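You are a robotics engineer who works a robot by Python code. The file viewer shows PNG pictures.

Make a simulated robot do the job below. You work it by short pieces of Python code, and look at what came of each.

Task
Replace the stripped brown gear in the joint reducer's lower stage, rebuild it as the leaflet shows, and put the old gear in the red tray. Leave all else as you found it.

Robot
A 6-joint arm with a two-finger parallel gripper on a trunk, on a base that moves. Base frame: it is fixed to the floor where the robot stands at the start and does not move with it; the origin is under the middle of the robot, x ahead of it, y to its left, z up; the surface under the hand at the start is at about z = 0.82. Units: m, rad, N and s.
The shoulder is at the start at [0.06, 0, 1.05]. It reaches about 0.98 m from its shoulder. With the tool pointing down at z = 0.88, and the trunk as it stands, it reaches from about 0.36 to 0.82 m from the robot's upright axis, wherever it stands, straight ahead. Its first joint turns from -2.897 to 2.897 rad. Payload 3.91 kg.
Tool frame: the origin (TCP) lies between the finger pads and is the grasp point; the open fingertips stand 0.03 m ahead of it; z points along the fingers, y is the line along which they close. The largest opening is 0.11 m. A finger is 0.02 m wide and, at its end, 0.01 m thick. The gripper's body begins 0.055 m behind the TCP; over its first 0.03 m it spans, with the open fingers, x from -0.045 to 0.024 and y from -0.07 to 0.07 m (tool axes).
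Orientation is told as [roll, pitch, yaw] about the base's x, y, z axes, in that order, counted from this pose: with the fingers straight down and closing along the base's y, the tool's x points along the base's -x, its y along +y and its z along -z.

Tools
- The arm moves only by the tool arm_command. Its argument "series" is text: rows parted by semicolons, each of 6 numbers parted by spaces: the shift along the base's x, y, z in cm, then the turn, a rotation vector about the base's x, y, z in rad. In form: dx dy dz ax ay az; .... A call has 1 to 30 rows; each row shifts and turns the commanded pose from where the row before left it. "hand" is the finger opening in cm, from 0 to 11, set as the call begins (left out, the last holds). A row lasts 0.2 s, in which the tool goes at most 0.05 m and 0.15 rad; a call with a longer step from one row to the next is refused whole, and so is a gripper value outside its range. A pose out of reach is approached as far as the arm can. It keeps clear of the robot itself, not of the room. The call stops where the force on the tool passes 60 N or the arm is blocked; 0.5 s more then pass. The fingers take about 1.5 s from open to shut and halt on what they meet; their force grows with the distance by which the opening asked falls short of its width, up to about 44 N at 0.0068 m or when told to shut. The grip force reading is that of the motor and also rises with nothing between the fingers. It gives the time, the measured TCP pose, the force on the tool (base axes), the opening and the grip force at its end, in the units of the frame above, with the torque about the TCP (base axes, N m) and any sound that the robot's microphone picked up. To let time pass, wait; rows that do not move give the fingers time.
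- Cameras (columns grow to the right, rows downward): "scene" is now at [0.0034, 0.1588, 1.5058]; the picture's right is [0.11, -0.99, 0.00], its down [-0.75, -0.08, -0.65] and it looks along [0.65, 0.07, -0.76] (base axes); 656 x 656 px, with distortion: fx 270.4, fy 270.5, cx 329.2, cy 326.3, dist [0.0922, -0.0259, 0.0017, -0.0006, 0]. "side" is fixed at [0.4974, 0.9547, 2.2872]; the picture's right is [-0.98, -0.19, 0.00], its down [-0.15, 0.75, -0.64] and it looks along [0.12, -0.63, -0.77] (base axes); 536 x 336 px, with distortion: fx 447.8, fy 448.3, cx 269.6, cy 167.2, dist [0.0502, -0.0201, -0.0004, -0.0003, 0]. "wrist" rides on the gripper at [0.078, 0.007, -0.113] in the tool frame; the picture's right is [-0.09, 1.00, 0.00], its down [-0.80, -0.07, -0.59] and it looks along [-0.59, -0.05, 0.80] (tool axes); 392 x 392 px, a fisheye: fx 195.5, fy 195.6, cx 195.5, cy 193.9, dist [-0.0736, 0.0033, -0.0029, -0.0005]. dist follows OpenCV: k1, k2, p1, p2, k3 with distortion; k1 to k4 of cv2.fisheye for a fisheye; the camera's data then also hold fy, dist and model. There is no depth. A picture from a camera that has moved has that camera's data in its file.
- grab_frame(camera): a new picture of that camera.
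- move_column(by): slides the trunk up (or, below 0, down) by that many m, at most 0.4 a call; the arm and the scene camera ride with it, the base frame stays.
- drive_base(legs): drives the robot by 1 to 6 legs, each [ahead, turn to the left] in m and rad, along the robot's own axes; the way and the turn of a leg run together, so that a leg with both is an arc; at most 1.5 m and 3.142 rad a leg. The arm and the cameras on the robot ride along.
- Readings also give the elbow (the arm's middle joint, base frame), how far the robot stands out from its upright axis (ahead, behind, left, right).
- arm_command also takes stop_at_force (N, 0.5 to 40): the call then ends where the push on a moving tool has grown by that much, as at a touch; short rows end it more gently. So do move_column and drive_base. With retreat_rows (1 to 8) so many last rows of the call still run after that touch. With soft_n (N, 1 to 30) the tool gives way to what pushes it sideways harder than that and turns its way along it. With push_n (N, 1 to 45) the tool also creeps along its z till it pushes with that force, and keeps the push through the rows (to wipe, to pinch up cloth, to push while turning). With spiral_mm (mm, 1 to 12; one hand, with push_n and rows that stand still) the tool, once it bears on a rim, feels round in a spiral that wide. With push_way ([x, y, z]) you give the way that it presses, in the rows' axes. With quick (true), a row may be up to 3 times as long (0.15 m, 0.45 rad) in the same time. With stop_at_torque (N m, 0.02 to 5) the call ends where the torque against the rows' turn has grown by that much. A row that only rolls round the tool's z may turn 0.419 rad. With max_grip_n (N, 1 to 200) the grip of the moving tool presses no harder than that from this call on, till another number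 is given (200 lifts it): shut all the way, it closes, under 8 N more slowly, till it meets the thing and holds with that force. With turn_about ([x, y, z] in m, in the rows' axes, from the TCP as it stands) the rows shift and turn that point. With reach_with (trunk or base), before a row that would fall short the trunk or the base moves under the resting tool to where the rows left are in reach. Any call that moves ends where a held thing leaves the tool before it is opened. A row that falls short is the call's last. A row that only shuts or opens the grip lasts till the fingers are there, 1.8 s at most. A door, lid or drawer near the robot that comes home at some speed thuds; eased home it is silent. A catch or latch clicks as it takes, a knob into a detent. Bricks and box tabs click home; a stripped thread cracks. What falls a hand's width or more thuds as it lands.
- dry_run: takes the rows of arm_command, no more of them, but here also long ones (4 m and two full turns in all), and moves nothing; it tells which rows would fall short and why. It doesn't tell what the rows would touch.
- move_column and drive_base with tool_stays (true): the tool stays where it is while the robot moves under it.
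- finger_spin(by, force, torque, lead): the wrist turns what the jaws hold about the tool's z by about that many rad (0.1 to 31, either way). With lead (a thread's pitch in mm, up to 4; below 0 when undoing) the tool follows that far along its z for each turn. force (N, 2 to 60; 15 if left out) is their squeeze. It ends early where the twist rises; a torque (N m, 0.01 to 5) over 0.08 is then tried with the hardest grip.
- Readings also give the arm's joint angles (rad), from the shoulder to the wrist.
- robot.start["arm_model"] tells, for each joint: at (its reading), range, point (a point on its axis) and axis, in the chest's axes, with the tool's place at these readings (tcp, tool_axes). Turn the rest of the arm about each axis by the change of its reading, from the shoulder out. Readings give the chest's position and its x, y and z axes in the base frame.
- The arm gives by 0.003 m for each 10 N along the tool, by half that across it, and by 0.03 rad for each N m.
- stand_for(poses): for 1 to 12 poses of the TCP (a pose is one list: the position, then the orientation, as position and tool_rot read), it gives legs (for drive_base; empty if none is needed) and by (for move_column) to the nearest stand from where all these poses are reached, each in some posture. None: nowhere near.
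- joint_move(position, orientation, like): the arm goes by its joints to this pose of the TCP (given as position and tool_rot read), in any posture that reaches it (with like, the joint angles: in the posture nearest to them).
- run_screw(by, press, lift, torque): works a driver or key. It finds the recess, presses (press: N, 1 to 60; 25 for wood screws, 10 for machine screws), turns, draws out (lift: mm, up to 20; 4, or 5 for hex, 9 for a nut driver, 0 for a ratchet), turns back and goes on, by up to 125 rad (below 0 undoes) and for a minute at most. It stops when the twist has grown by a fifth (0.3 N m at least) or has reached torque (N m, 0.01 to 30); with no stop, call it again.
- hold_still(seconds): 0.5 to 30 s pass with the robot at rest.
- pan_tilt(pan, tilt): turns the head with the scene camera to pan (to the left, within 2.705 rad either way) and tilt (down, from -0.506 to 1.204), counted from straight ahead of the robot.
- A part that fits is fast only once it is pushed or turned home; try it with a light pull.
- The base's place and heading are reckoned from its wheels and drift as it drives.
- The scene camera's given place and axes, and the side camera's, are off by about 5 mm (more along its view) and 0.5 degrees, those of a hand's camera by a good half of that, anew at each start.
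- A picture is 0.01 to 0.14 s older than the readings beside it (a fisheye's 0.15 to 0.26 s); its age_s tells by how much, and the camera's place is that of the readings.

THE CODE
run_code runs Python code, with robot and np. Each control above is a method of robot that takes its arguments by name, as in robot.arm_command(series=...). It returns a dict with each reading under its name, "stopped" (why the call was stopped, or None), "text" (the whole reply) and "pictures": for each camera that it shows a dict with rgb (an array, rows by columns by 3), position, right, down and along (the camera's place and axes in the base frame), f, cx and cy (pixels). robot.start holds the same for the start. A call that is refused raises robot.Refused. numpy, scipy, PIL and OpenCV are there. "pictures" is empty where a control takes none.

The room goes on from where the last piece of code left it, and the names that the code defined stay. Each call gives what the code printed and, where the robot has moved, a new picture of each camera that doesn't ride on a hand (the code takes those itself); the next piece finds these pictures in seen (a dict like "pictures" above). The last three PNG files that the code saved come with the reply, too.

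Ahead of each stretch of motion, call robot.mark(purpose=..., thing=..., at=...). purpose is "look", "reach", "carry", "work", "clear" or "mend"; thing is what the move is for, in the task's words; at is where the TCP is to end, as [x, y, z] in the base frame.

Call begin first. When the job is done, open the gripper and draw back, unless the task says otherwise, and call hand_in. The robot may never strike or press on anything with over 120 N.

Request:
begin()

```text
The code runs in /workdir/runs/start0.
time_s: 0.0
position: [0.4663, -0.1661, 1.0308]
tool_rot: [0.001, 0.001, 0.0]
ft_force: [0.5, -0.7, -0.3]
wrist_torque: [0.02, 0.04, -0.02]
finger_gap: 0.11
finger_force: 0.0
joint angles: [0.389, 0.216, 0.0, 2.011, 0.0, 0.915, -0.389]
elbow: [0.1721, -0.0475, 1.4333]
trunk travel left (down, up): [-0.475, 0.135]
robot x, y, heading: [-0.0035, 0.0018, 0.002]
stands out: [0.522, 0.26, 0.263, 0.263]
chest position: [0.0001, 0.0005, 1.0495]
chest axes: [[1.0, 0.0, -0.0001], [0.0, 1.0, 0.0], [0.0001, 0.0, 1.0]]
head pan, tilt: [0.11, 0.857]
at 0 s; pictures: scene, side
```

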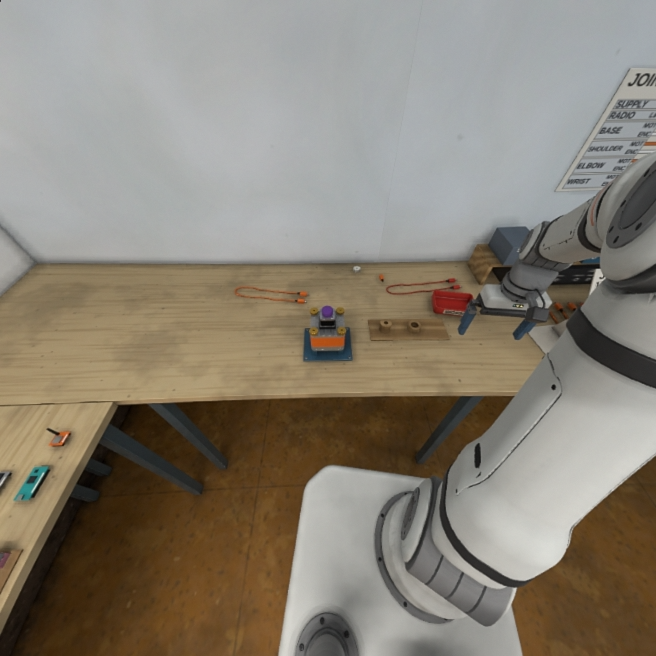

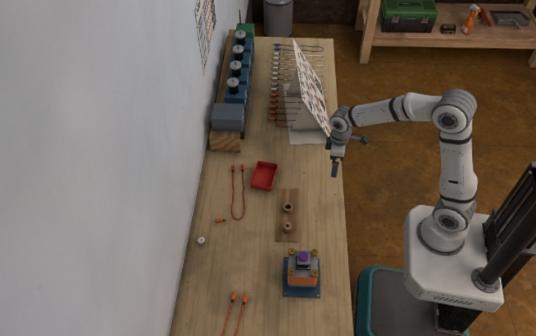

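```python
from PIL import Image
import cv2, json
print(robot.start.keys())
print({k:v for k,v in robot.start.items() if k not in ('pictures',)})
def show(img,name,box=None,s=1):
    im=Image.fromarray(img)
    if box: im=im.crop(box)
    im=im.resize((int(im.width*s),int(im.height*s)),Image.BICUBIC)
    im.save(name)
P=robot.start['pictures']
for k,v in P.items(): print(k,{a:b for a,b in v.items() if a!='rgb'})
show(P['scene']['rgb'],'a.png',(280,260,500,380),5)
show(P['side']['rgb'],'b.png',(200,20,400,320),4)
w=robot.grab_frame(camera='wrist')
print(w.keys(), w['text'])
show(w['pictures']['wrist']['rgb'],'c.png',None,2.5)
```

```text
dict_keys(['stopped', 'text', 'time_s', 'position', 'tool_rot', 'ft_force', 'wrist_torque', 'finger_gap', 'finger_force', 'joint angles', 'elbow', 'trunk travel left (down, up)', 'robot x, y, heading', 'stands out', 'chest position', 'chest axes', 'head pan, tilt', 'pictures', 'arm_model'])
{'stopped': None, 'text': 'time_s: 0.0\nposition: [0.4663, -0.1661, 1.0308]\ntool_rot: [0.001, 0.001, 0.0]\nft_force: [0.5, -0.7, -0.3]\nwrist_torque: [0.02, 0.04, -0.02]\nfinger_gap: 0.11\nfinger_force: 0.0\njoint angles: [0.389, 0.216, 0.0, 2.011, 0.0, 0.915, -0.389]\nelbow: [0.1721, -0.0475, 1.4333]\ntrunk travel left (down, up): [-0.475, 0.135]\nrobot x, y, heading: [-0.0035, 0.0018, 0.002]\nstands out: [0.522, 0.26, 0.263, 0.263]\nchest position: [0.0001, 0.0005, 1.0495]\nchest axes: [[1.0, 0.0, -0.0001], [0.0, 1.0, 0.0], [0.0001, 0.0, 1.0]]\nhead pan, tilt: [0.11, 0.857]', 'time_s': 0.0, 'position': [0.4663, -0.1661, 1.0308], 'tool_rot': [0.001, 0.001, 0.0], 'ft_force': [0.5, -0.7, -0.3], 'wrist_torque': [0.02, 0.04, -0.02], 'finger_gap': 0.11, 'finger_force': 0.0, 'joint angles': [0.389, 0.216, 0.0, 2.011, 0.0, 0.915, -0.389], 'elbow': [0.1721,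 -0.0475, 1.4333], 'trunk travel left (down, up)': [-0.475, 0.135], 'robot x, y, heading': [-0.0035, 0.0018, 0.002], 'stands out': [0.522, 0.26, 0.263, 0.263], 'chest position': [0.0001, 0.0005, 1.0495], 'chest axes': [[1.0, 0.0, -0.0001], [0.0, 1.0, 0.0], [0.0001, 0.0, 1.0]], 'head pan, tilt': [0.11, 0.857], 'arm_model': {'at': [0.38938, 0.21712, 0.0, 2.01062, -0.00017, 0.91403, -0.38956], 'range': [[-2.86234, 2.86234], [-1.46608, 2.05949], [0.0, 0.0], [0.03491, 2.56563], [-2.86234, 2.86234], [-2.00713, 2.00713], [-3.00197, 3.00197]], 'point': [[0.0599, 0.0, -0.1598], [0.0599, 0.0, 0.0002], [0.0838, -0.0098, 0.1173], [0.1737, -0.0467, 0.3826], [0.2818, -0.0911, 0.3403], [0.4662, -0.1667, 0.1867], [0.4662, -0.1668, 0.1167]], 'axis': [[0.0001, 0.0, -1.0], [0.3797, 0.9251, 0.0], [0.0, 0.0, 0.0], [0.3797, 0.9251, 0.0], [0.7327, -0.3007, -0.6106], [0.3796, 0.9251, 0.0], [0.0001, -0.0001, -1.0]], 'slides': [False, False, False, False, False, False, False], 'tcp': [0.4662, -0.1668, -0.0183], 'tool_axes': [[-1.0, -0.0001, -0.0001], [-0.0001, 1.0, -0.0001], [0.0001, -0.0001, -1.0]]}}
scene {'position': array([0.0034, 0.1588, 1.5058]), 'right': array([ 0.1104, -0.9939,  0.    ]), 'down': array([-0.7511, -0.0834, -0.6549]), 'along': array([ 0.6509,  0.0723, -0.7557]), 'f': 270.4, 'cx': 329.2, 'cy': 326.3, 'fy': 270.5, 'dist': array([ 0.0922, -0.0259,  0.0017, -0.0006,  0.    ]), 'model': 'radial', 'age_s': 0.035}
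wrist {'position': array([ 0.3878, -0.159 ,  1.1461]), 'right': array([ 8.780e-02,  9.961e-01, -5.000e-04]), 'down': array([ 0.8014, -0.0703,  0.594 ]), 'along': array([ 0.5917, -0.0525, -0.8045]), 'f': 195.5, 'cx': 195.5, 'cy': 193.9, 'fy': 195.6, 'dist': array([-0.0736,  0.0033, -0.0029, -0.0005]), 'model': 'fisheye', 'age_s': 0.192}
side {'position': array([0.4974, 0.9547, 2.2872]), 'right': array([-0.9818, -0.1901,  0.    ]), 'down': array([-0.1461,  0.7542, -0.6402]), 'along': array([ 0.1217, -0.6286, -0.7682]), 'f': 447.8, 'cx': 269.6, 'cy': 167.2, 'fy': 448.3, 'dist': array([ 0.0502, -0.0201, -0.0004, -0.0003,  0.    ]), 'model': 'radial', 'age_s': 0.088}
dict_keys(['stopped', 'text', 'taken', 'pictures']) taken
at 0 s; pictures: a.png, b.png, c.png
```

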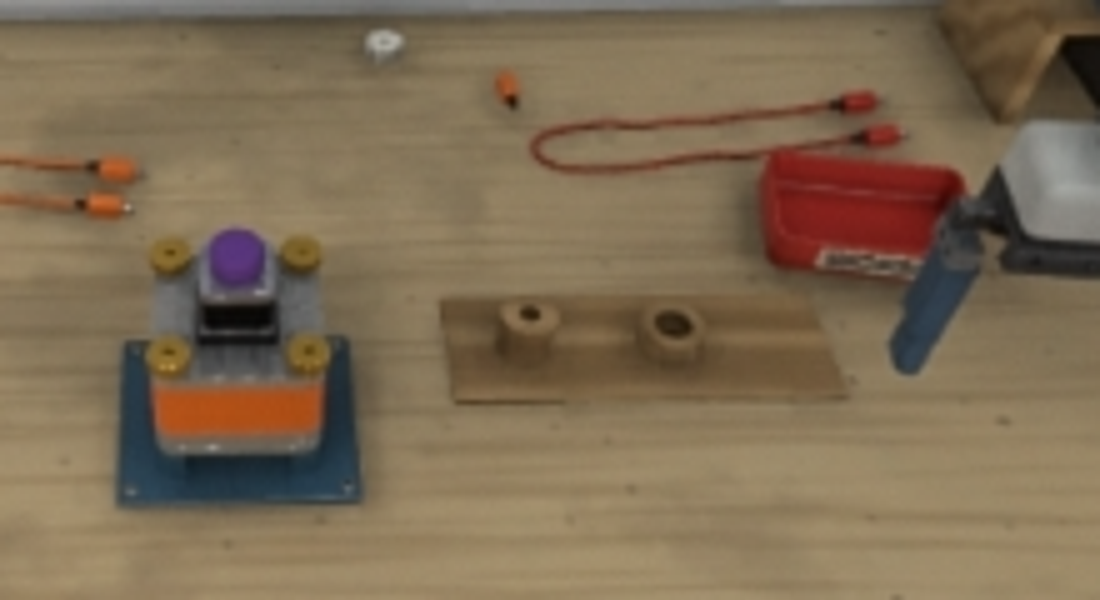

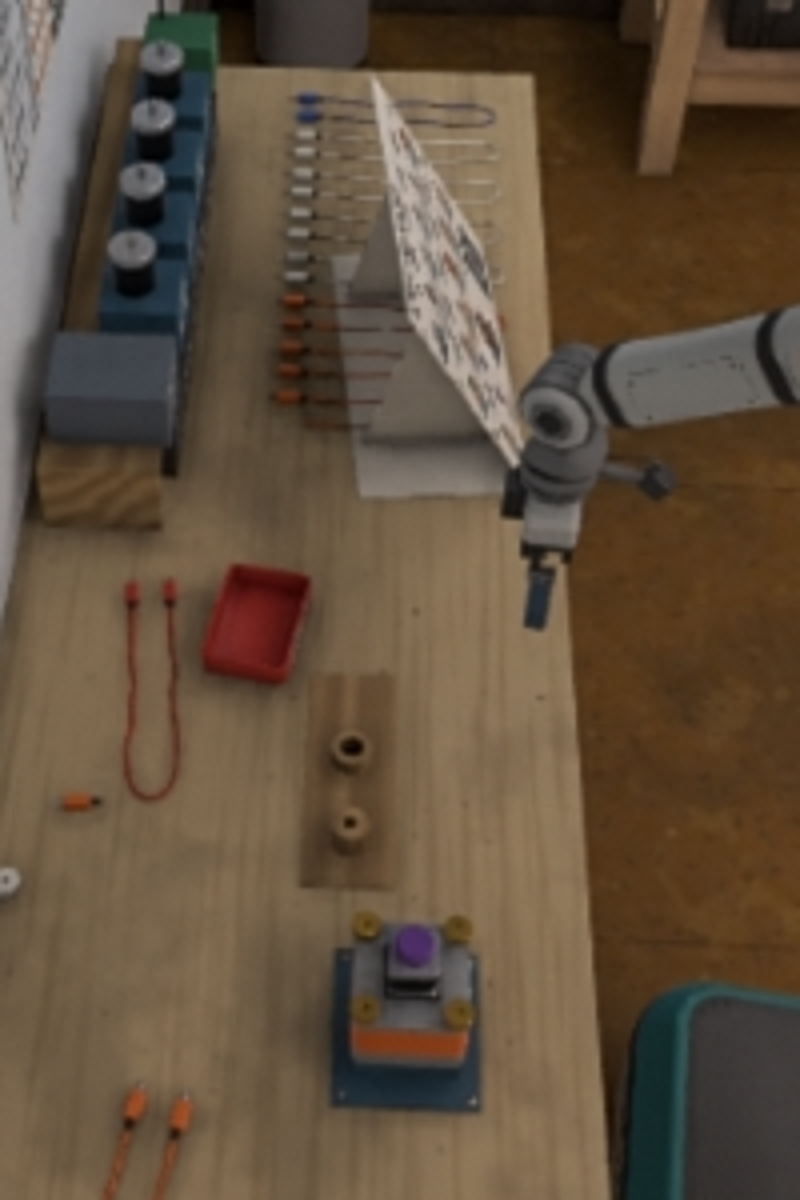

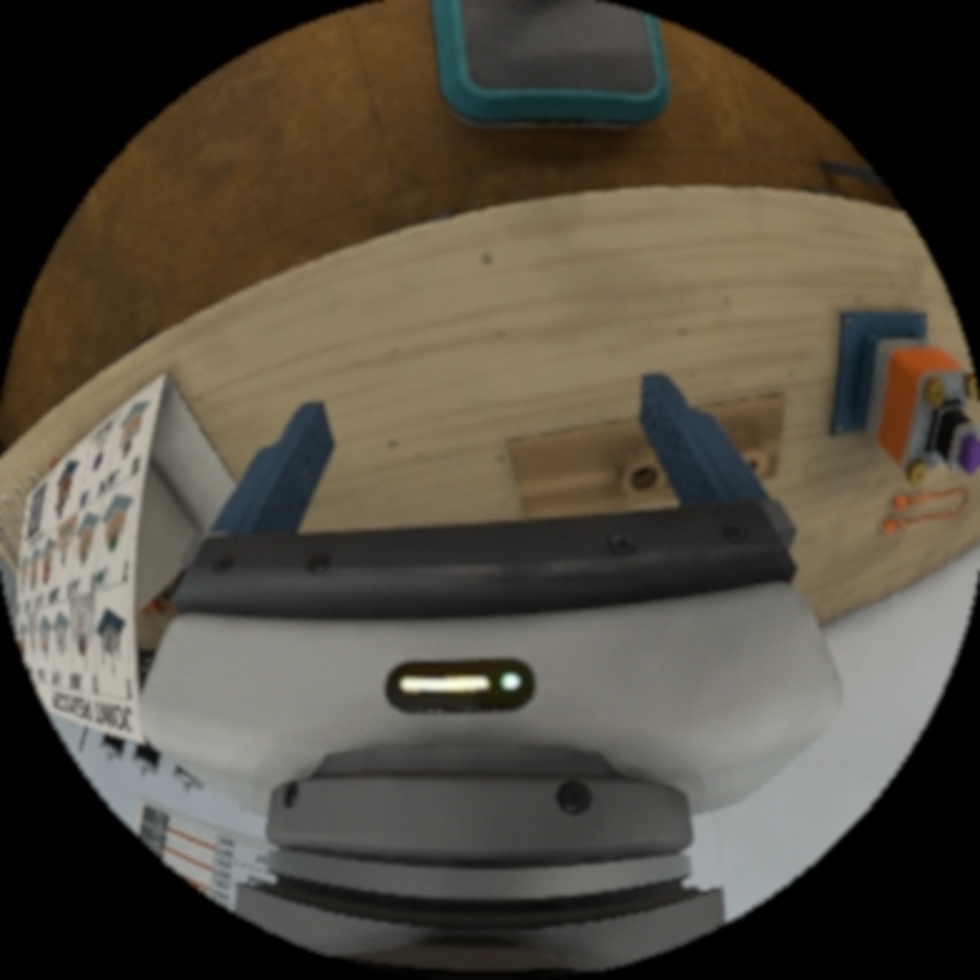

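```python
from scipy.spatial.transform import Rotation as Rot
def Kof(c): return np.array([[c['f'],0,c['cx']],[0,c.get('fy',c['f']),c['cy']],[0,0,1.]])
def Rof(c): return np.array([c['right'],c['down'],c['along']])
def ray(c,u,v):
    p=np.array([[[u,v]]],float)
    if c['model']=='fisheye':
        x=(u-c['cx'])/c['f']; y=(v-c['cy'])/c['fy']; td=np.hypot(x,y); k=c['dist']; t=td
        for i in range(30):
            g=t*(1+k[0]*t**2+k[1]*t**4+k[2]*t**6+k[3]*t**8)-td
            dg=1+3*k[0]*t**2+5*k[1]*t**4+7*k[2]*t**6+9*k[3]*t**8
            t-=g/dg
        d=np.array([np.sin(t)*x/max(td,1e-9),np.sin(t)*y/max(td,1e-9),np.cos(t)])
    else:
        q=cv2.undistortPointsIter(p,Kof(c),np.array(c['dist']),None,None,(3,50,1e-9))[0,0]
        d=np.array([q[0],q[1],1]); d/=np.linalg.norm(d)
    return Rof(c).T@d
def onz(c,u,v,z):
    d=ray(c,u,v); p=np.array(c['position']); return p+d*(z-p[2])/d[2]
def proj(c,X):
    X=np.array(X,float); sh=X.shape[:-1]; X=X.reshape(-1,3)
    q=(X-np.array(c['position']))@Rof(c).T
    if c['model']=='fisheye':
        r=np.hypot(q[:,0],q[:,1]); t=np.arctan2(r,q[:,2]); k=c['dist']
        td=t*(1+k[0]*t**2+k[1]*t**4+k[2]*t**6+k[3]*t**8)
        u=c['cx']+c['f']*td*q[:,0]/np.maximum(r,1e-12); v=c['cy']+c['fy']*td*q[:,1]/np.maximum(r,1e-12)
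    else:
        x=q[:,0]/q[:,2]; y=q[:,1]/q[:,2]; k1,k2,p1,p2,k3=c['dist']; r2=x*x+y*y
        s=1+k1*r2+k2*r2**2+k3*r2**3
        u=c['cx']+c['f']*(x*s+2*p1*x*y+p2*(r2+2*x*x)); v=c['cy']+c['fy']*(y*s+p1*(r2+2*y*y)+2*p2*x*y)
    return np.stack([u,v],-1).reshape(sh+(2,))
def tri(obs):
    A=np.zeros((3,3)); b=np.zeros(3)
    for c,u,v in obs:
        d=ray(c,u,v); M=np.eye(3)-np.outer(d,d); A+=M; b+=M@np.array(c['position'])
    X=np.linalg.solve(A,b)
    return X,[np.round(proj(c,X)-[u,v],1) for c,u,v in obs]
np.set_printoptions(precision=4,suppress=True)
S0=P['scene']; D0=P['side']; W0=w['pictures']['wrist']
def sc(x,y): return (S0,280+x/5-.5,260+y/5-.5)
def sd(x,y): return (D0,200+x/4-.5,20+y/4-.5)
def wr(x,y): return (W0,x/2.5-.5,y/2.5-.5)
print('knob',tri([sc(237,250),sd(414,942)]))
print('nutFL',tri([sc(168,353),sd(459,1013)]))
print('nutFR',tri([sc(308,352),sd(458,928)]))
print('nutBL',tri([sc(169,253),sd(365,1008)]))
print('nutBR',tri([sc(301,252),sd(367,925)]))
print('post1',tri([sc(529,314),sd(350,822)]))
print('post2',tri([sc(673,323),sd(351,746)]))
print('white',tri([sc(384,41),sd(6,880)]))
print('plate FL',tri([sc(118,503),sd(480,1108)]))
print('board',tri([sc(455,402),sd(396,889)]),tri([sc(848,397),sd(396,673)]))
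print('leaflet bottom left', tri([wr(165,376),sd(520,467)]))
print('leaflet top left', tri([wr(140,738),sd(405,315)]))
print('leaflet base',onz(*sd(360,497),0.82),onz(*sd(500,497),0.82),onz(*sd(332,257),0.82))
print('tray',[onz(*sd(*p),0.85) for p in [(232,565),(312,574),(288,680),(204,668)]])
```

```text
knob (array([0.527 , 0.2234, 0.9682]), [array([0., 0.]), array([-0., -0.])])
nutFL (array([0.4826, 0.2576, 0.9269]), [array([-0.1,  0.1]), array([-0.1, -0.2])])
nutFR (array([0.4931, 0.1796, 0.926 ]), [array([0., 0.]), array([-0., -0.])])
nutBL (array([0.5592, 0.2685, 0.9277]), [array([-0.1,  0.1]), array([-0. , -0.1])])
nutBR (array([0.5702, 0.1907, 0.9258]), [array([-0.2,  0.2]), array([-0.1, -0.3])])
post1 (array([0.6072, 0.0426, 0.8476]), [array([-0.1,  0.1]), array([-0. , -0.1])])
post2 (array([ 0.6218, -0.0527,  0.8343]), [array([-0.1,  0.1]), array([-0. , -0.1])])
white (array([0.9151, 0.1501, 0.8246]), [array([-0.3,  0.3]), array([-0.1, -0.5])])
plate FL (array([0.452 , 0.2875, 0.8194]), [array([ 0.2, -0.1]), array([0.1, 0.1])])
board (array([0.5552, 0.086 , 0.8146]), [array([-0.1,  0.1]), array([-0.1, -0.1])]) (array([ 0.5927, -0.166 ,  0.8107]), [array([ 0.5, -0.2]), array([0. , 0.3])])
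leaflet bottom left (array([ 0.4977, -0.4986,  0.7831]), [array([-3.,  2.]), array([-0.1,  2.1])])
leaflet top left (array([ 0.6339, -0.4208,  1.0743]), [array([ 1.2, -0.3]), array([ 0.4, -0.6])])
leaflet base [ 0.6686 -0.3962  0.82  ] [ 0.5155 -0.4257  0.82  ] [ 0.7699 -0.7948  0.82  ]
tray [array([ 0.7821, -0.2464,  0.85  ]), array([ 0.6968, -0.2502,  0.85  ]), array([ 0.6955, -0.1086,  0.85  ]), array([ 0.7815, -0.1073,  0.85  ])]
at 0 s; pictures: none, as the robot has not moved
```

```python
def grab(cam,n=1):
    cs=[robot.grab_frame(camera=cam)['pictures'][cam] for i in range(n)]
    c=dict(cs[-1]); c['rgb']=np.clip(np.mean([k['rgb'].astype(float) for k in cs],0)+.5,0,255).astype(np.uint8)
    return c
def plane(c,o,ex,ey,wm,hm,ppm):
    # o top-left
    u,v=np.meshgrid(np.arange(int(wm*ppm))/ppm,np.arange(int(hm*ppm))/ppm)
    X=np.array(o)+u[...,None]*np.array(ex)+v[...,None]*np.array(ey)
    m=proj(c,X).astype(np.float32)
    return cv2.remap(c['rgb'],m[...,0],m[...,1],cv2.INTER_CUBIC)
def virt(c,target,fov=0.8,n=900,up=(0,0,1)):
    a=np.array(target,float)-c['position']; a/=np.linalg.norm(a)
    r=np.cross(a,up); r/=np.linalg.norm(r); d=np.cross(a,r)
    h=np.tan(fov/2)
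    return plane(c,c['position']+a-h*r-h*d,r,d,2*h,2*h,n/(2*h))
W0=grab('wrist',6)
show(virt(W0,(0.58,-0.55,0.95),1.2),'a.png')
D0=grab('side',6)
show(D0['rgb'],'b.png',(280,30,345,150),9)
print(robot.grab_frame(camera='wrist')['pictures']['wrist']['rgb'].astype(float)[100,100], W0['rgb'][100,100])
```

```text
[94. 68. 35.] [86 61 30]
at 0 s; pictures: a.png, b.png
```

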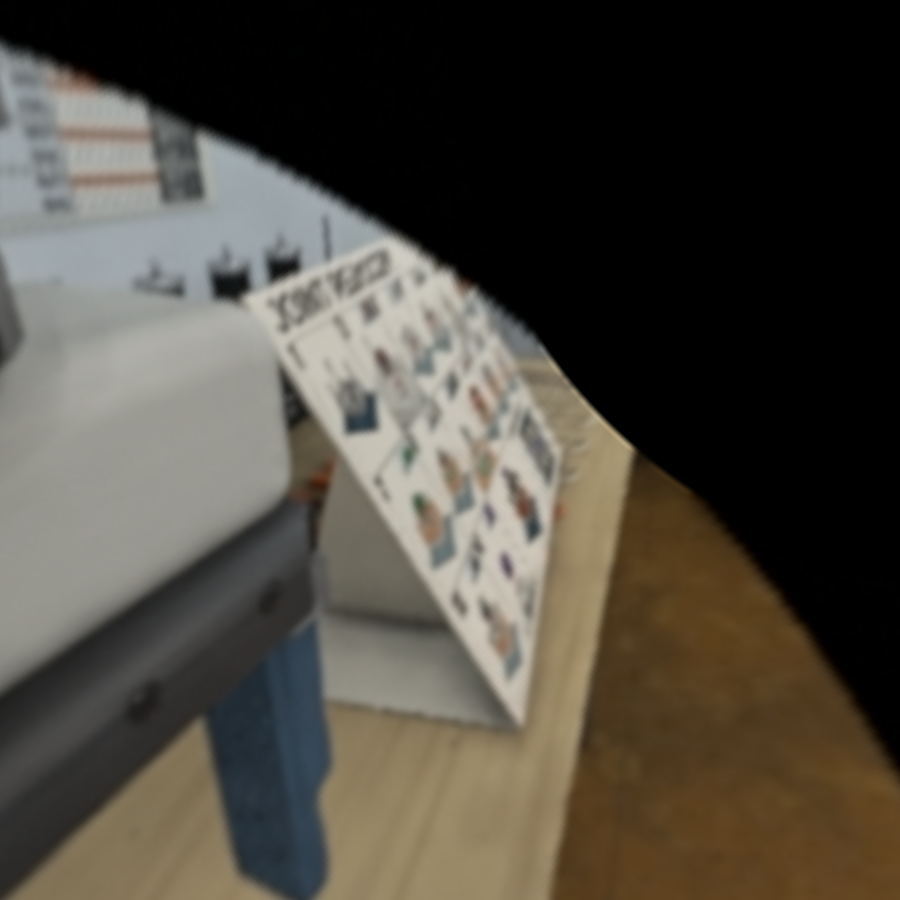

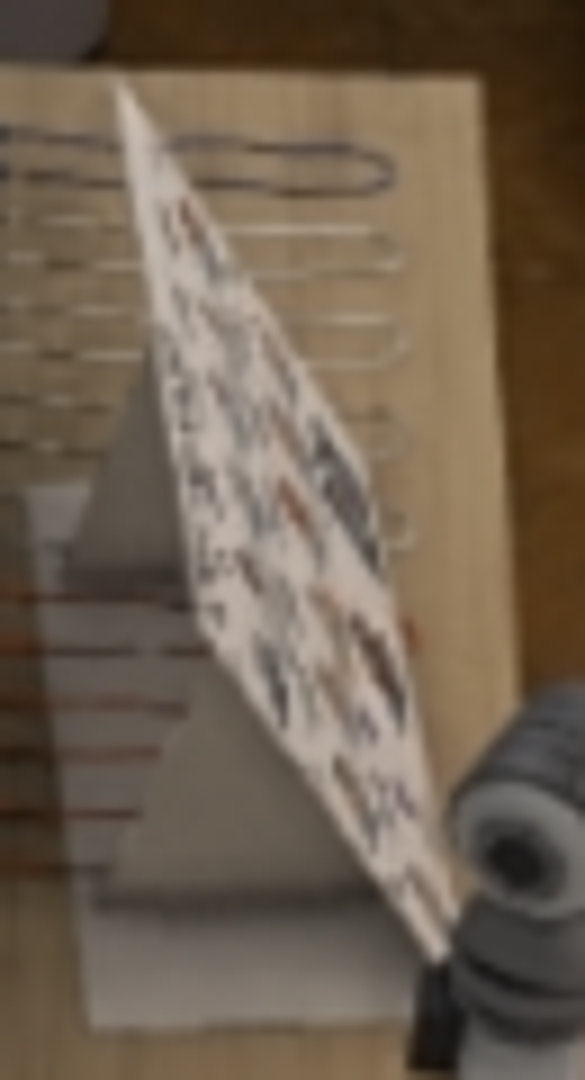

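```python
def sd2(x,y): return (D0,280+x/9-.5,30+y/9-.5)
TL=tri([wr(140,738),sd2(203,622)]);print(TL)
BL=tri([wr(165,376),sd2(447,975)]);print(BL)
print(onz(*wr(165,376),0.82))
print(onz(*sd2(118,75),TL[0][2]), onz(*sd2(368,470),0.82))
R0=np.array([[-1,0,0],[0,1,0],[0,0,-1.]])  # columns: tool axes at zero orientation
def Rtool(rpy): return Rot.from_euler('xyz',rpy).as_matrix()@R0
def rpy_of(R): return Rot.from_matrix(R@R0.T).as_euler('xyz')
st=robot.start
R=Rtool(st['tool_rot'])
print(R.T@(W0['position']-st['position']), Rof(W0)@R)
```

```text
(array([ 0.6286, -0.4161,  1.0763]), [array([ 0.8, -0.3]), array([ 0.2, -0.4])])
(array([ 0.4989, -0.502 ,  0.774 ]), [array([-1.9,  1.1]), array([-0.1,  1.3])])
[ 0.4839 -0.4526  0.82  ]
[ 0.7324 -0.8173  1.0763] [ 0.5845 -0.8463  0.82  ]
[ 0.0786  0.0072 -0.1152] [[-0.0878  0.9961  0.0014]
 [-0.8008 -0.0697 -0.5949]
 [-0.5925 -0.0533  0.8039]]
at 0 s; pictures: none, as the robot has not moved
```

```python
from scipy.interpolate import PchipInterpolator
from scipy.spatial.transform import Slerp
last=dict(robot.start)
def cur(): return np.array(last['position'],float), Rtool(last['tool_rot'])
def rows_for(wps,step=0.04,astep=0.12,start=None,ease=True):
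    p0,Rr=start if start else cur()
    ps=[p0]; Rs=[Rr]
    for wp in wps:
        ps.append(np.array(wp[0],float)); Rs.append(wp[1] if len(wp)>1 and wp[1] is not None else Rs[-1])
    ps=np.array(ps); rr=Rot.from_matrix(np.array(Rs))
    seg=[max(np.linalg.norm(ps[i+1]-ps[i])/step,(rr[i+1]*rr[i].inv()).magnitude()/astep,1e-3) for i in range(len(ps)-1)]
    s=np.r_[0,np.cumsum(seg)]
    f=PchipInterpolator(s,ps); sl=Slerp(s,rr)
    n=max(1,int(np.ceil(s[-1])))
    while True:
        if ease and n>=3:
            wv=np.ones(n+1); wv[0]=.6; wv[-1]=.35; wv[-2]=.75
        else: wv=np.ones(n)
        t=np.r_[0,np.cumsum(wv)]; t=np.clip(t/t[-1]*s[-1],0,s[-1])
        pp=f(t); q=sl(t)
        d=np.diff(pp,axis=0); a=(q[1:]*q[:-1].inv()).as_rotvec()
        if np.linalg.norm(d,axis=1).max()<0.0495 and np.linalg.norm(a,axis=1).max()<0.148: break
        n+=1
    return np.c_[d*100,a]
def ser(rows): return '; '.join(' '.join('%.4f'%x for x in r[:3])+' '+' '.join('%.5f'%x for x in r[3:]) for r in rows)
def brief(r):
    print({k:r.get(k) for k in ('time_s','position','tool_rot','ft_force','wrist_torque','finger_gap','finger_force','stopped')})
    extra=[l for l in r['text'].split('\n') if not any(l.startswith(k) for k in ('time_s','position','tool_rot','ft_force','wrist_torque','finger_gap','finger_force','elbow','trunk travel','robot x','stands out','chest','head pan'))]
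    if extra: print('   ',' | '.join(extra))
def upd(r,q=False):
    global last
    if 'position' in r: last=r
    if not q: brief(r)
    return r
def cmd(rows,q=False,**kw):
    return upd(robot.arm_command(series=rows if isinstance(rows,str) else ser(rows),**kw),q)
def go(wps,step=0.04,astep=0.12,ease=True,**kw):
    rows=rows_for(wps,step,astep,ease=ease)
    for i in range(0,len(rows),30):
        r=cmd(rows[i:i+30],**kw)
        if r['stopped']: break
    return r
def dry(wps,**k): print(robot.dry_run(series=ser(rows_for(wps,**k)[:30]))['text'])
camT=np.array([0.078,0.007,-0.113]); camR=Rof(W0)@Rtool(st['tool_rot'])
def camat(p,R):
    c=dict(W0); c['position']=p+R@camT; M=camR@R.T; c['right'],c['down'],c['along']=M; return c
LTL=np.array([0.629,-0.416,1.076]); LTR=np.array([0.732,-0.817,1.076]); LBL=np.array([0.484,-0.453,0.82]); LBR=LBL+LTR-LTL
Lc=(LTL+LBR)/2; lx=(LTR-LTL)/np.linalg.norm(LTR-LTL); ly=(LBL-LTL)/np.linalg.norm(LBL-LTL); ln=np.cross(ly,lx); print(ln)
Rl=Rtool([0,-1.0,0.25]); 
cp=Lc+0.28*ln; pl=cp-Rl@camT; print(pl)
c=camat(pl,Rl)
im=W0['rgb'].copy()
E=[LTL,LTR,LBR,LBL,LTL]
pts=np.vstack([np.linspace(E[i],E[i+1],20) for i in range(4)])
cv2.polylines(im,[proj(c,pts).astype(np.int32)],True,(255,0,0),1)
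show(im,'a.png',None,2)
dry([((0.45,-0.42,1.08),Rtool([0,-0.5,0.12])),(pl,Rl)])
```

```text
[-0.8362 -0.2148  0.5047]
[ 0.5086 -0.668   1.0939]
would fall short: row 14 (row 14: the arm is stretched; short by 0.007 m and 0.017 rad; the last pose is in reach with the trunk moved by 0.05 m; with reach_with the robot looks for a place from which the rows are in reach)
at 0 s; pictures: scene, side, a.png
```

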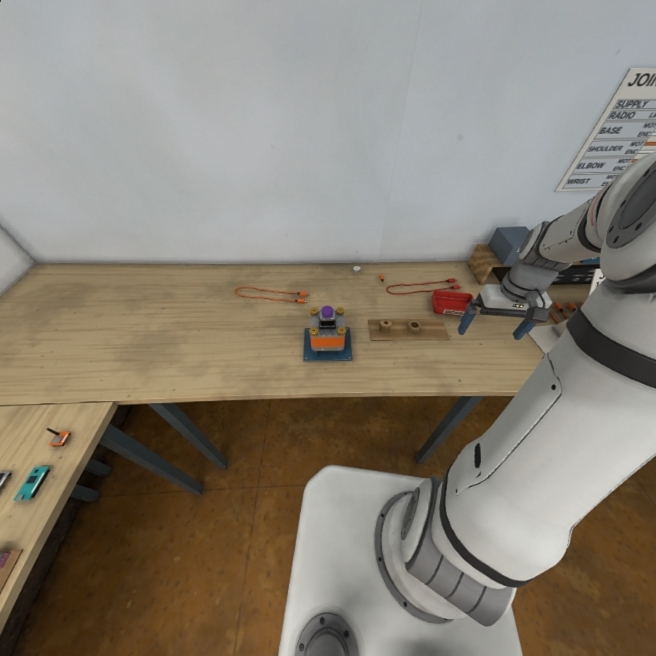

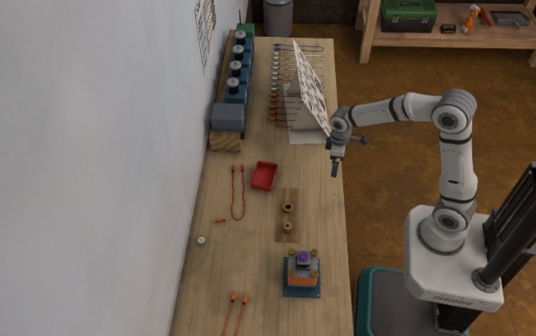

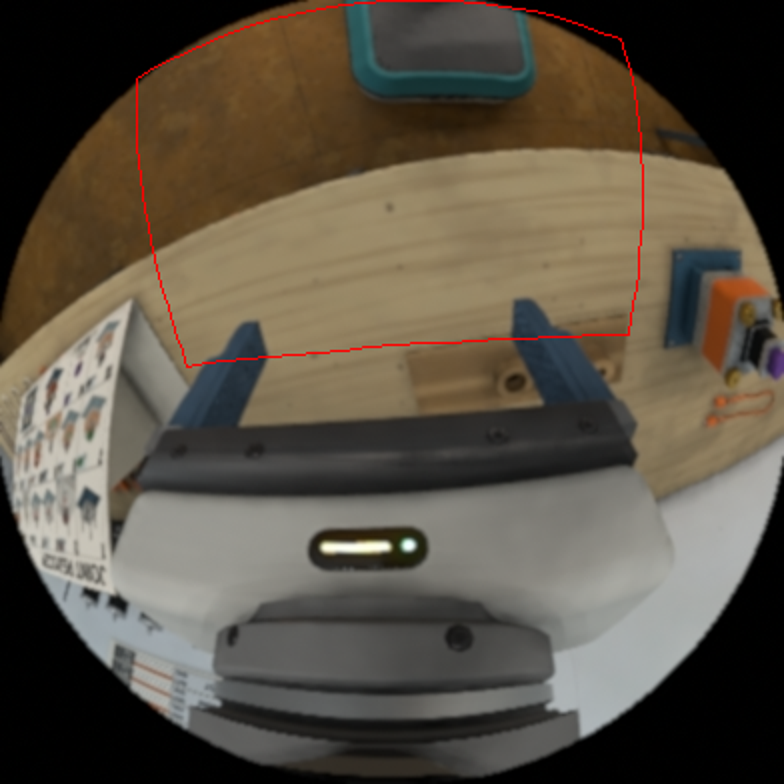

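```python
Rl=Rtool([0,-0.93,0.12]); 
cp=Lc+0.265*ln+np.array([-0.005,0.045,0]); pl=cp-Rl@camT; print(pl,(pl+0.03*Rl[:,2]-Lc)@ln)
c=camat(pl,Rl)
im=W0['rgb'].copy()
cv2.polylines(im,[proj(c,pts).astype(np.int32)],True,(255,0,0),1)
show(im,'a.png',None,2)
dry([((0.46,-0.40,1.07),Rtool([0,-0.47,0.06])),(pl,Rl)])
```

```text
[ 0.5185 -0.6374  1.0767] 0.11069809230003697
every row is in reach
at 0 s; pictures: scene, side, a.png
```

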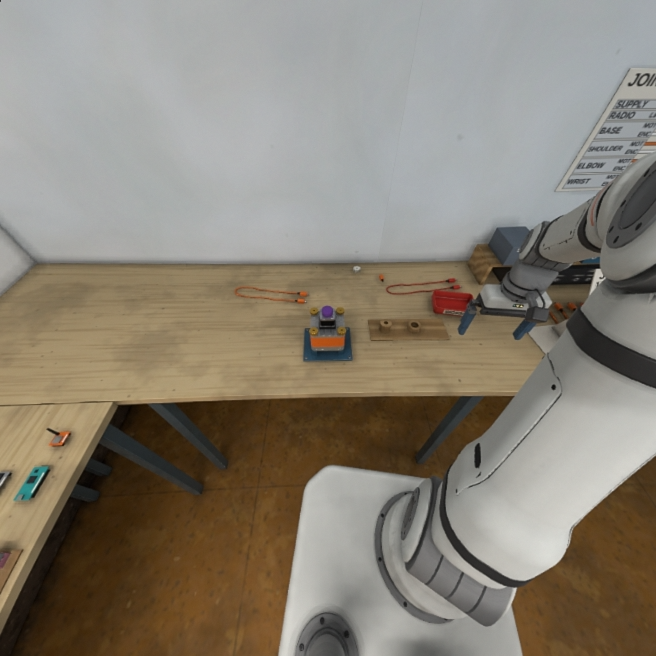

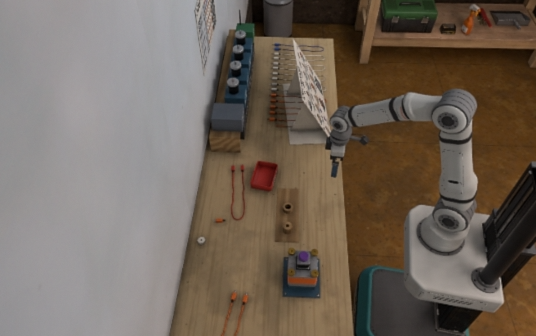

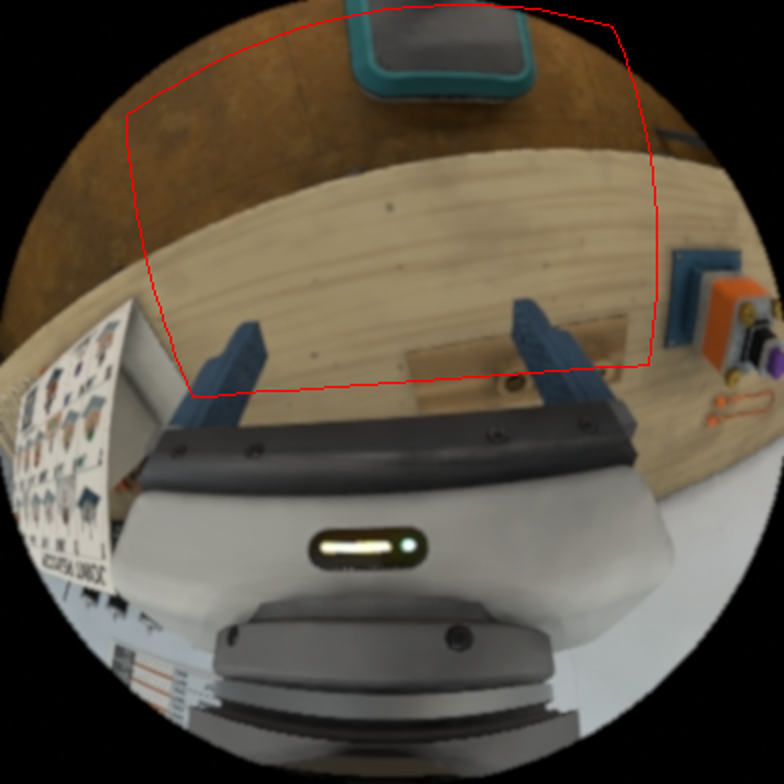

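```python
Rl=Rtool([0,-0.96,0.14]); 
cp=Lc+0.275*ln+np.array([-0.005,0.04,0]); pl=cp-Rl@camT
robot.mark(purpose='look',thing='leaflet',at=pl.tolist())
r=go([((0.46,-0.40,1.07),Rtool([0,-0.48,0.07])),(pl,Rl)])
W1=grab('wrist',12)
show(W1['rgb'],'a.png',None,2.5)
show(plane(W1,LTL-0.02*lx-0.02*ly,lx,ly,0.46,0.34,3200),'b.png')
```

```text
{'time_s': 3.2, 'position': [0.5107, -0.6432, 1.086], 'tool_rot': [0.008, -0.955, 0.135], 'ft_force': [-0.1, -0.4, -0.6], 'wrist_torque': [0.01, 0.0, 0.02], 'finger_gap': 0.11, 'finger_force': 0.1, 'stopped': None}
    joint angles: [1.166, 0.984, 0.0, 0.782, 0.984, 1.244, -1.58] | joints allow a turn about the tool's z of: [4.538, -1.396]
at 3 s; pictures: scene, side, a.png, b.png
```

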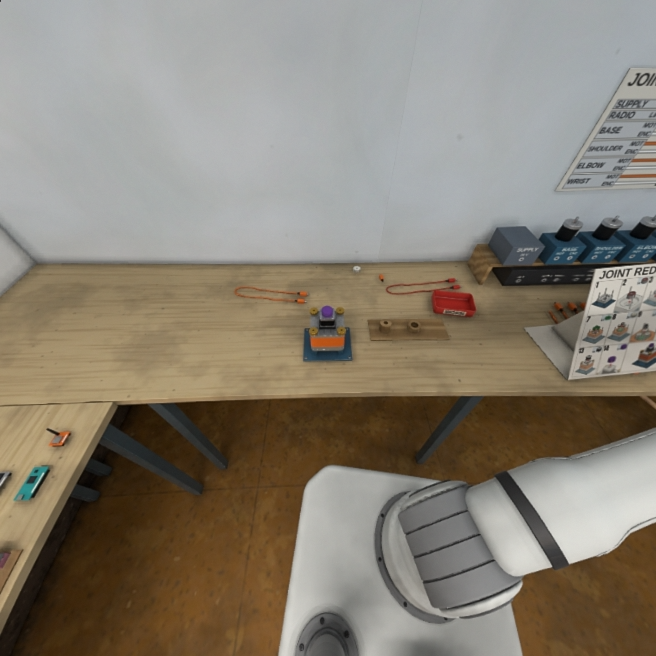

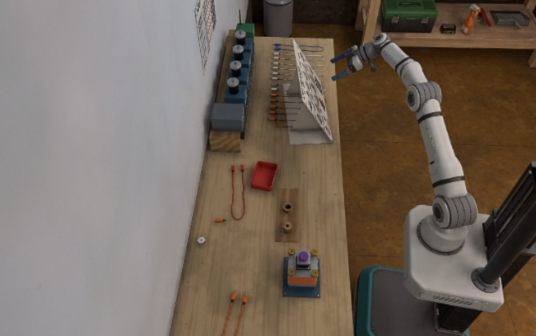

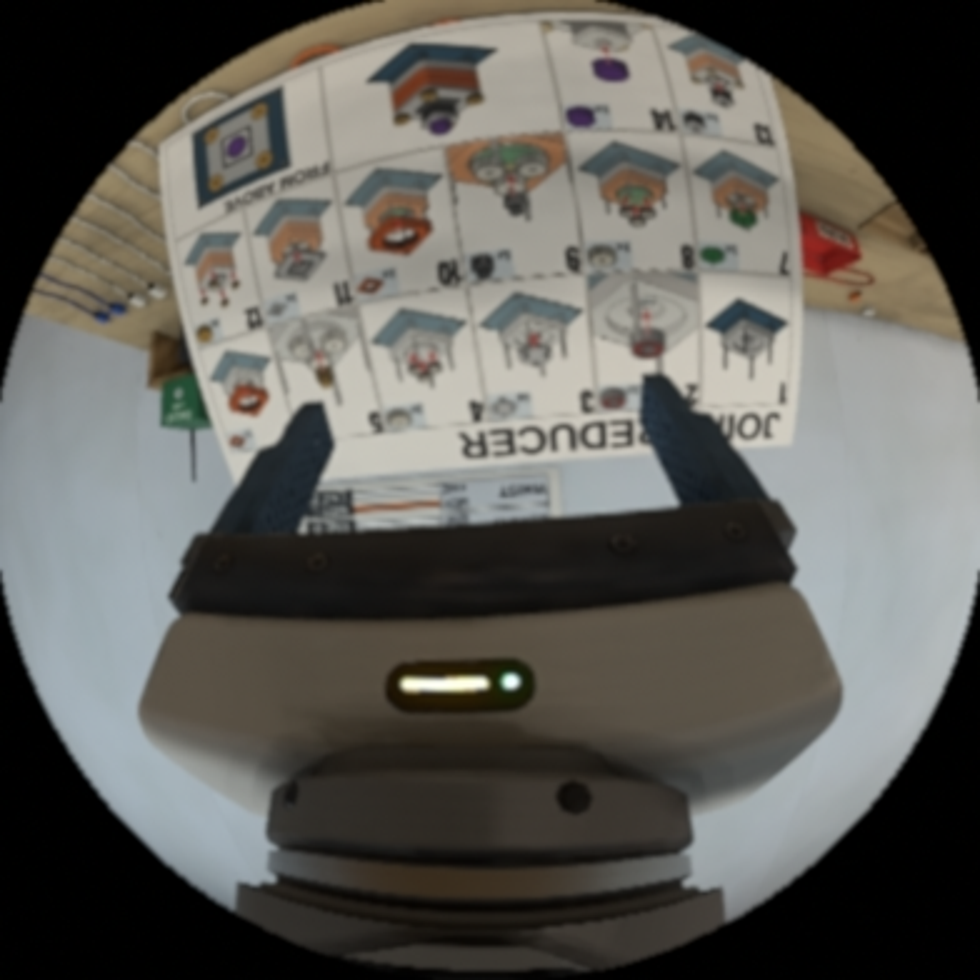

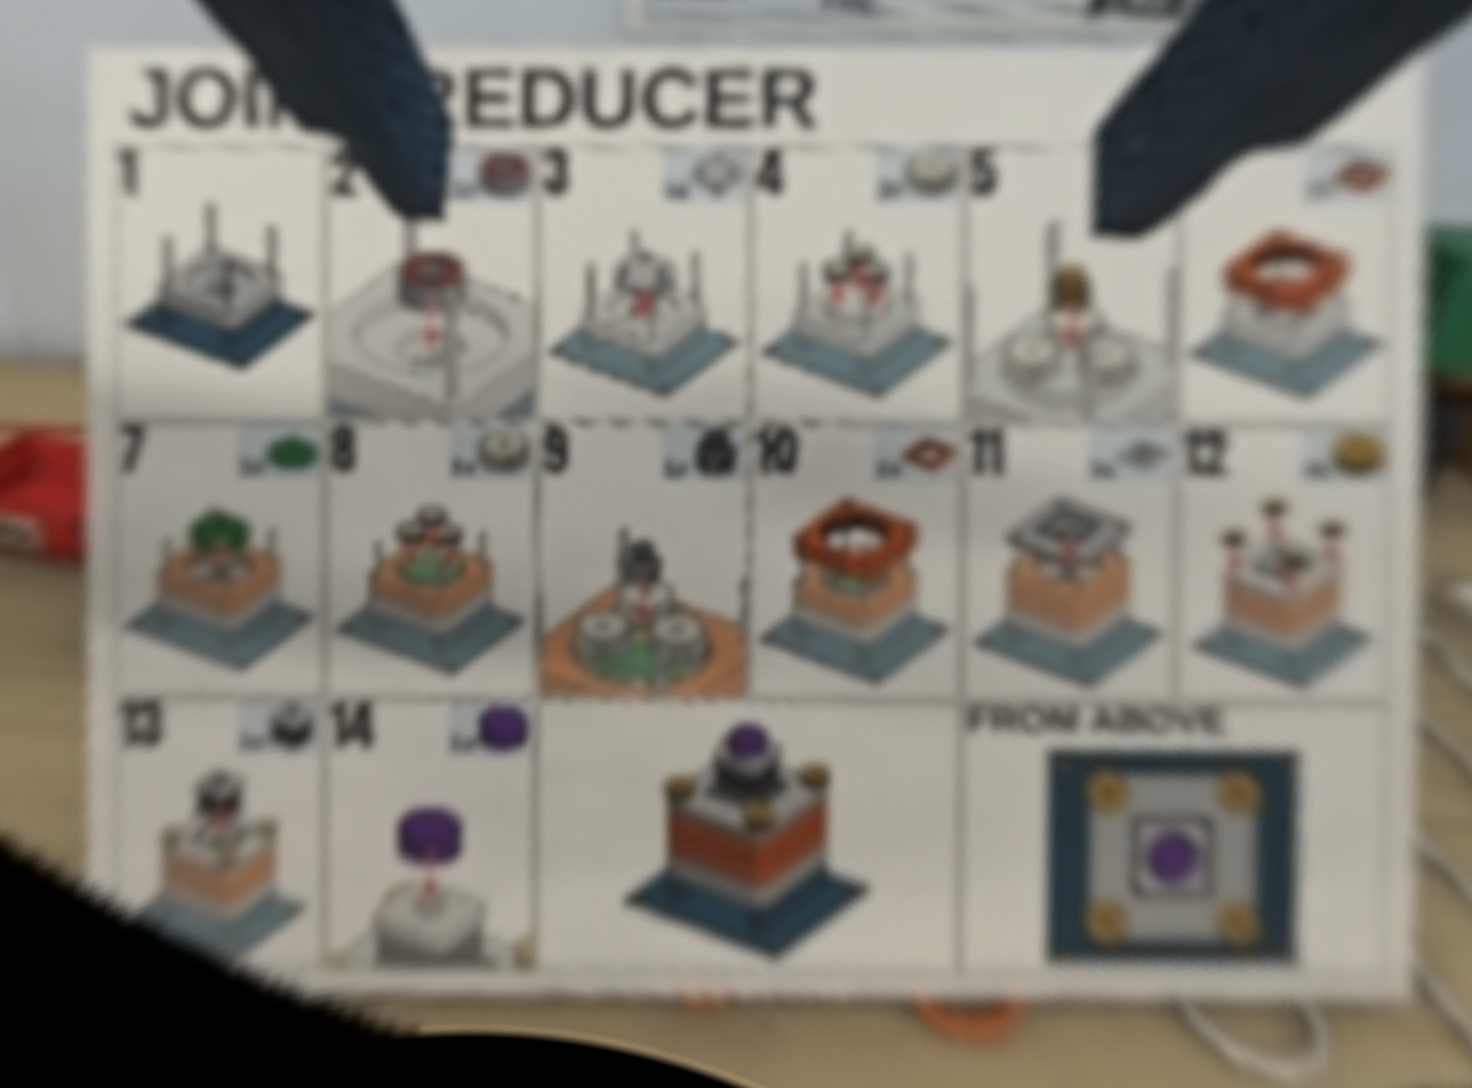

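```python
def grabf(cam,n=1):
    cs=[robot.grab_frame(camera=cam)['pictures'][cam] for i in range(n)]
    c=dict(cs[-1]); c['rgb']=np.mean([k['rgb'].astype(np.float32) for k in cs],0).astype(np.float32)
    return c
def u8(x): return np.clip(x+.5,0,255).astype(np.uint8)
def decon(img,sig=0.9,it=20):
    x=img.astype(np.float32)+3; y=x.copy()
    for i in range(it):
        y*=cv2.GaussianBlur(x/np.maximum(cv2.GaussianBlur(y,(0,0),sig),1e-3),(0,0),sig)
    return y-3
def sharp(c,sig=0.8,it=15,gain=1.0):
    d=dict(c); d['rgb']=u8(decon(c['rgb'],sig,it)*gain); return d
W1f=grabf('wrist',30)
Ws=sharp(W1f,0.85,25,1.15)
show(plane(Ws,LTL+0.0*lx+0.02*ly,lx,ly,0.21,0.18,6500),'a.png')
show(plane(Ws,LTL+0.2*lx+0.02*ly,lx,ly,0.225,0.18,6500),'b.png')
show(plane(Ws,LTL+0.0*lx+0.19*ly,lx,ly,0.42,0.1,3800),'c.png')
```

```text
at 3 s; pictures: a.png, b.png, c.png
```

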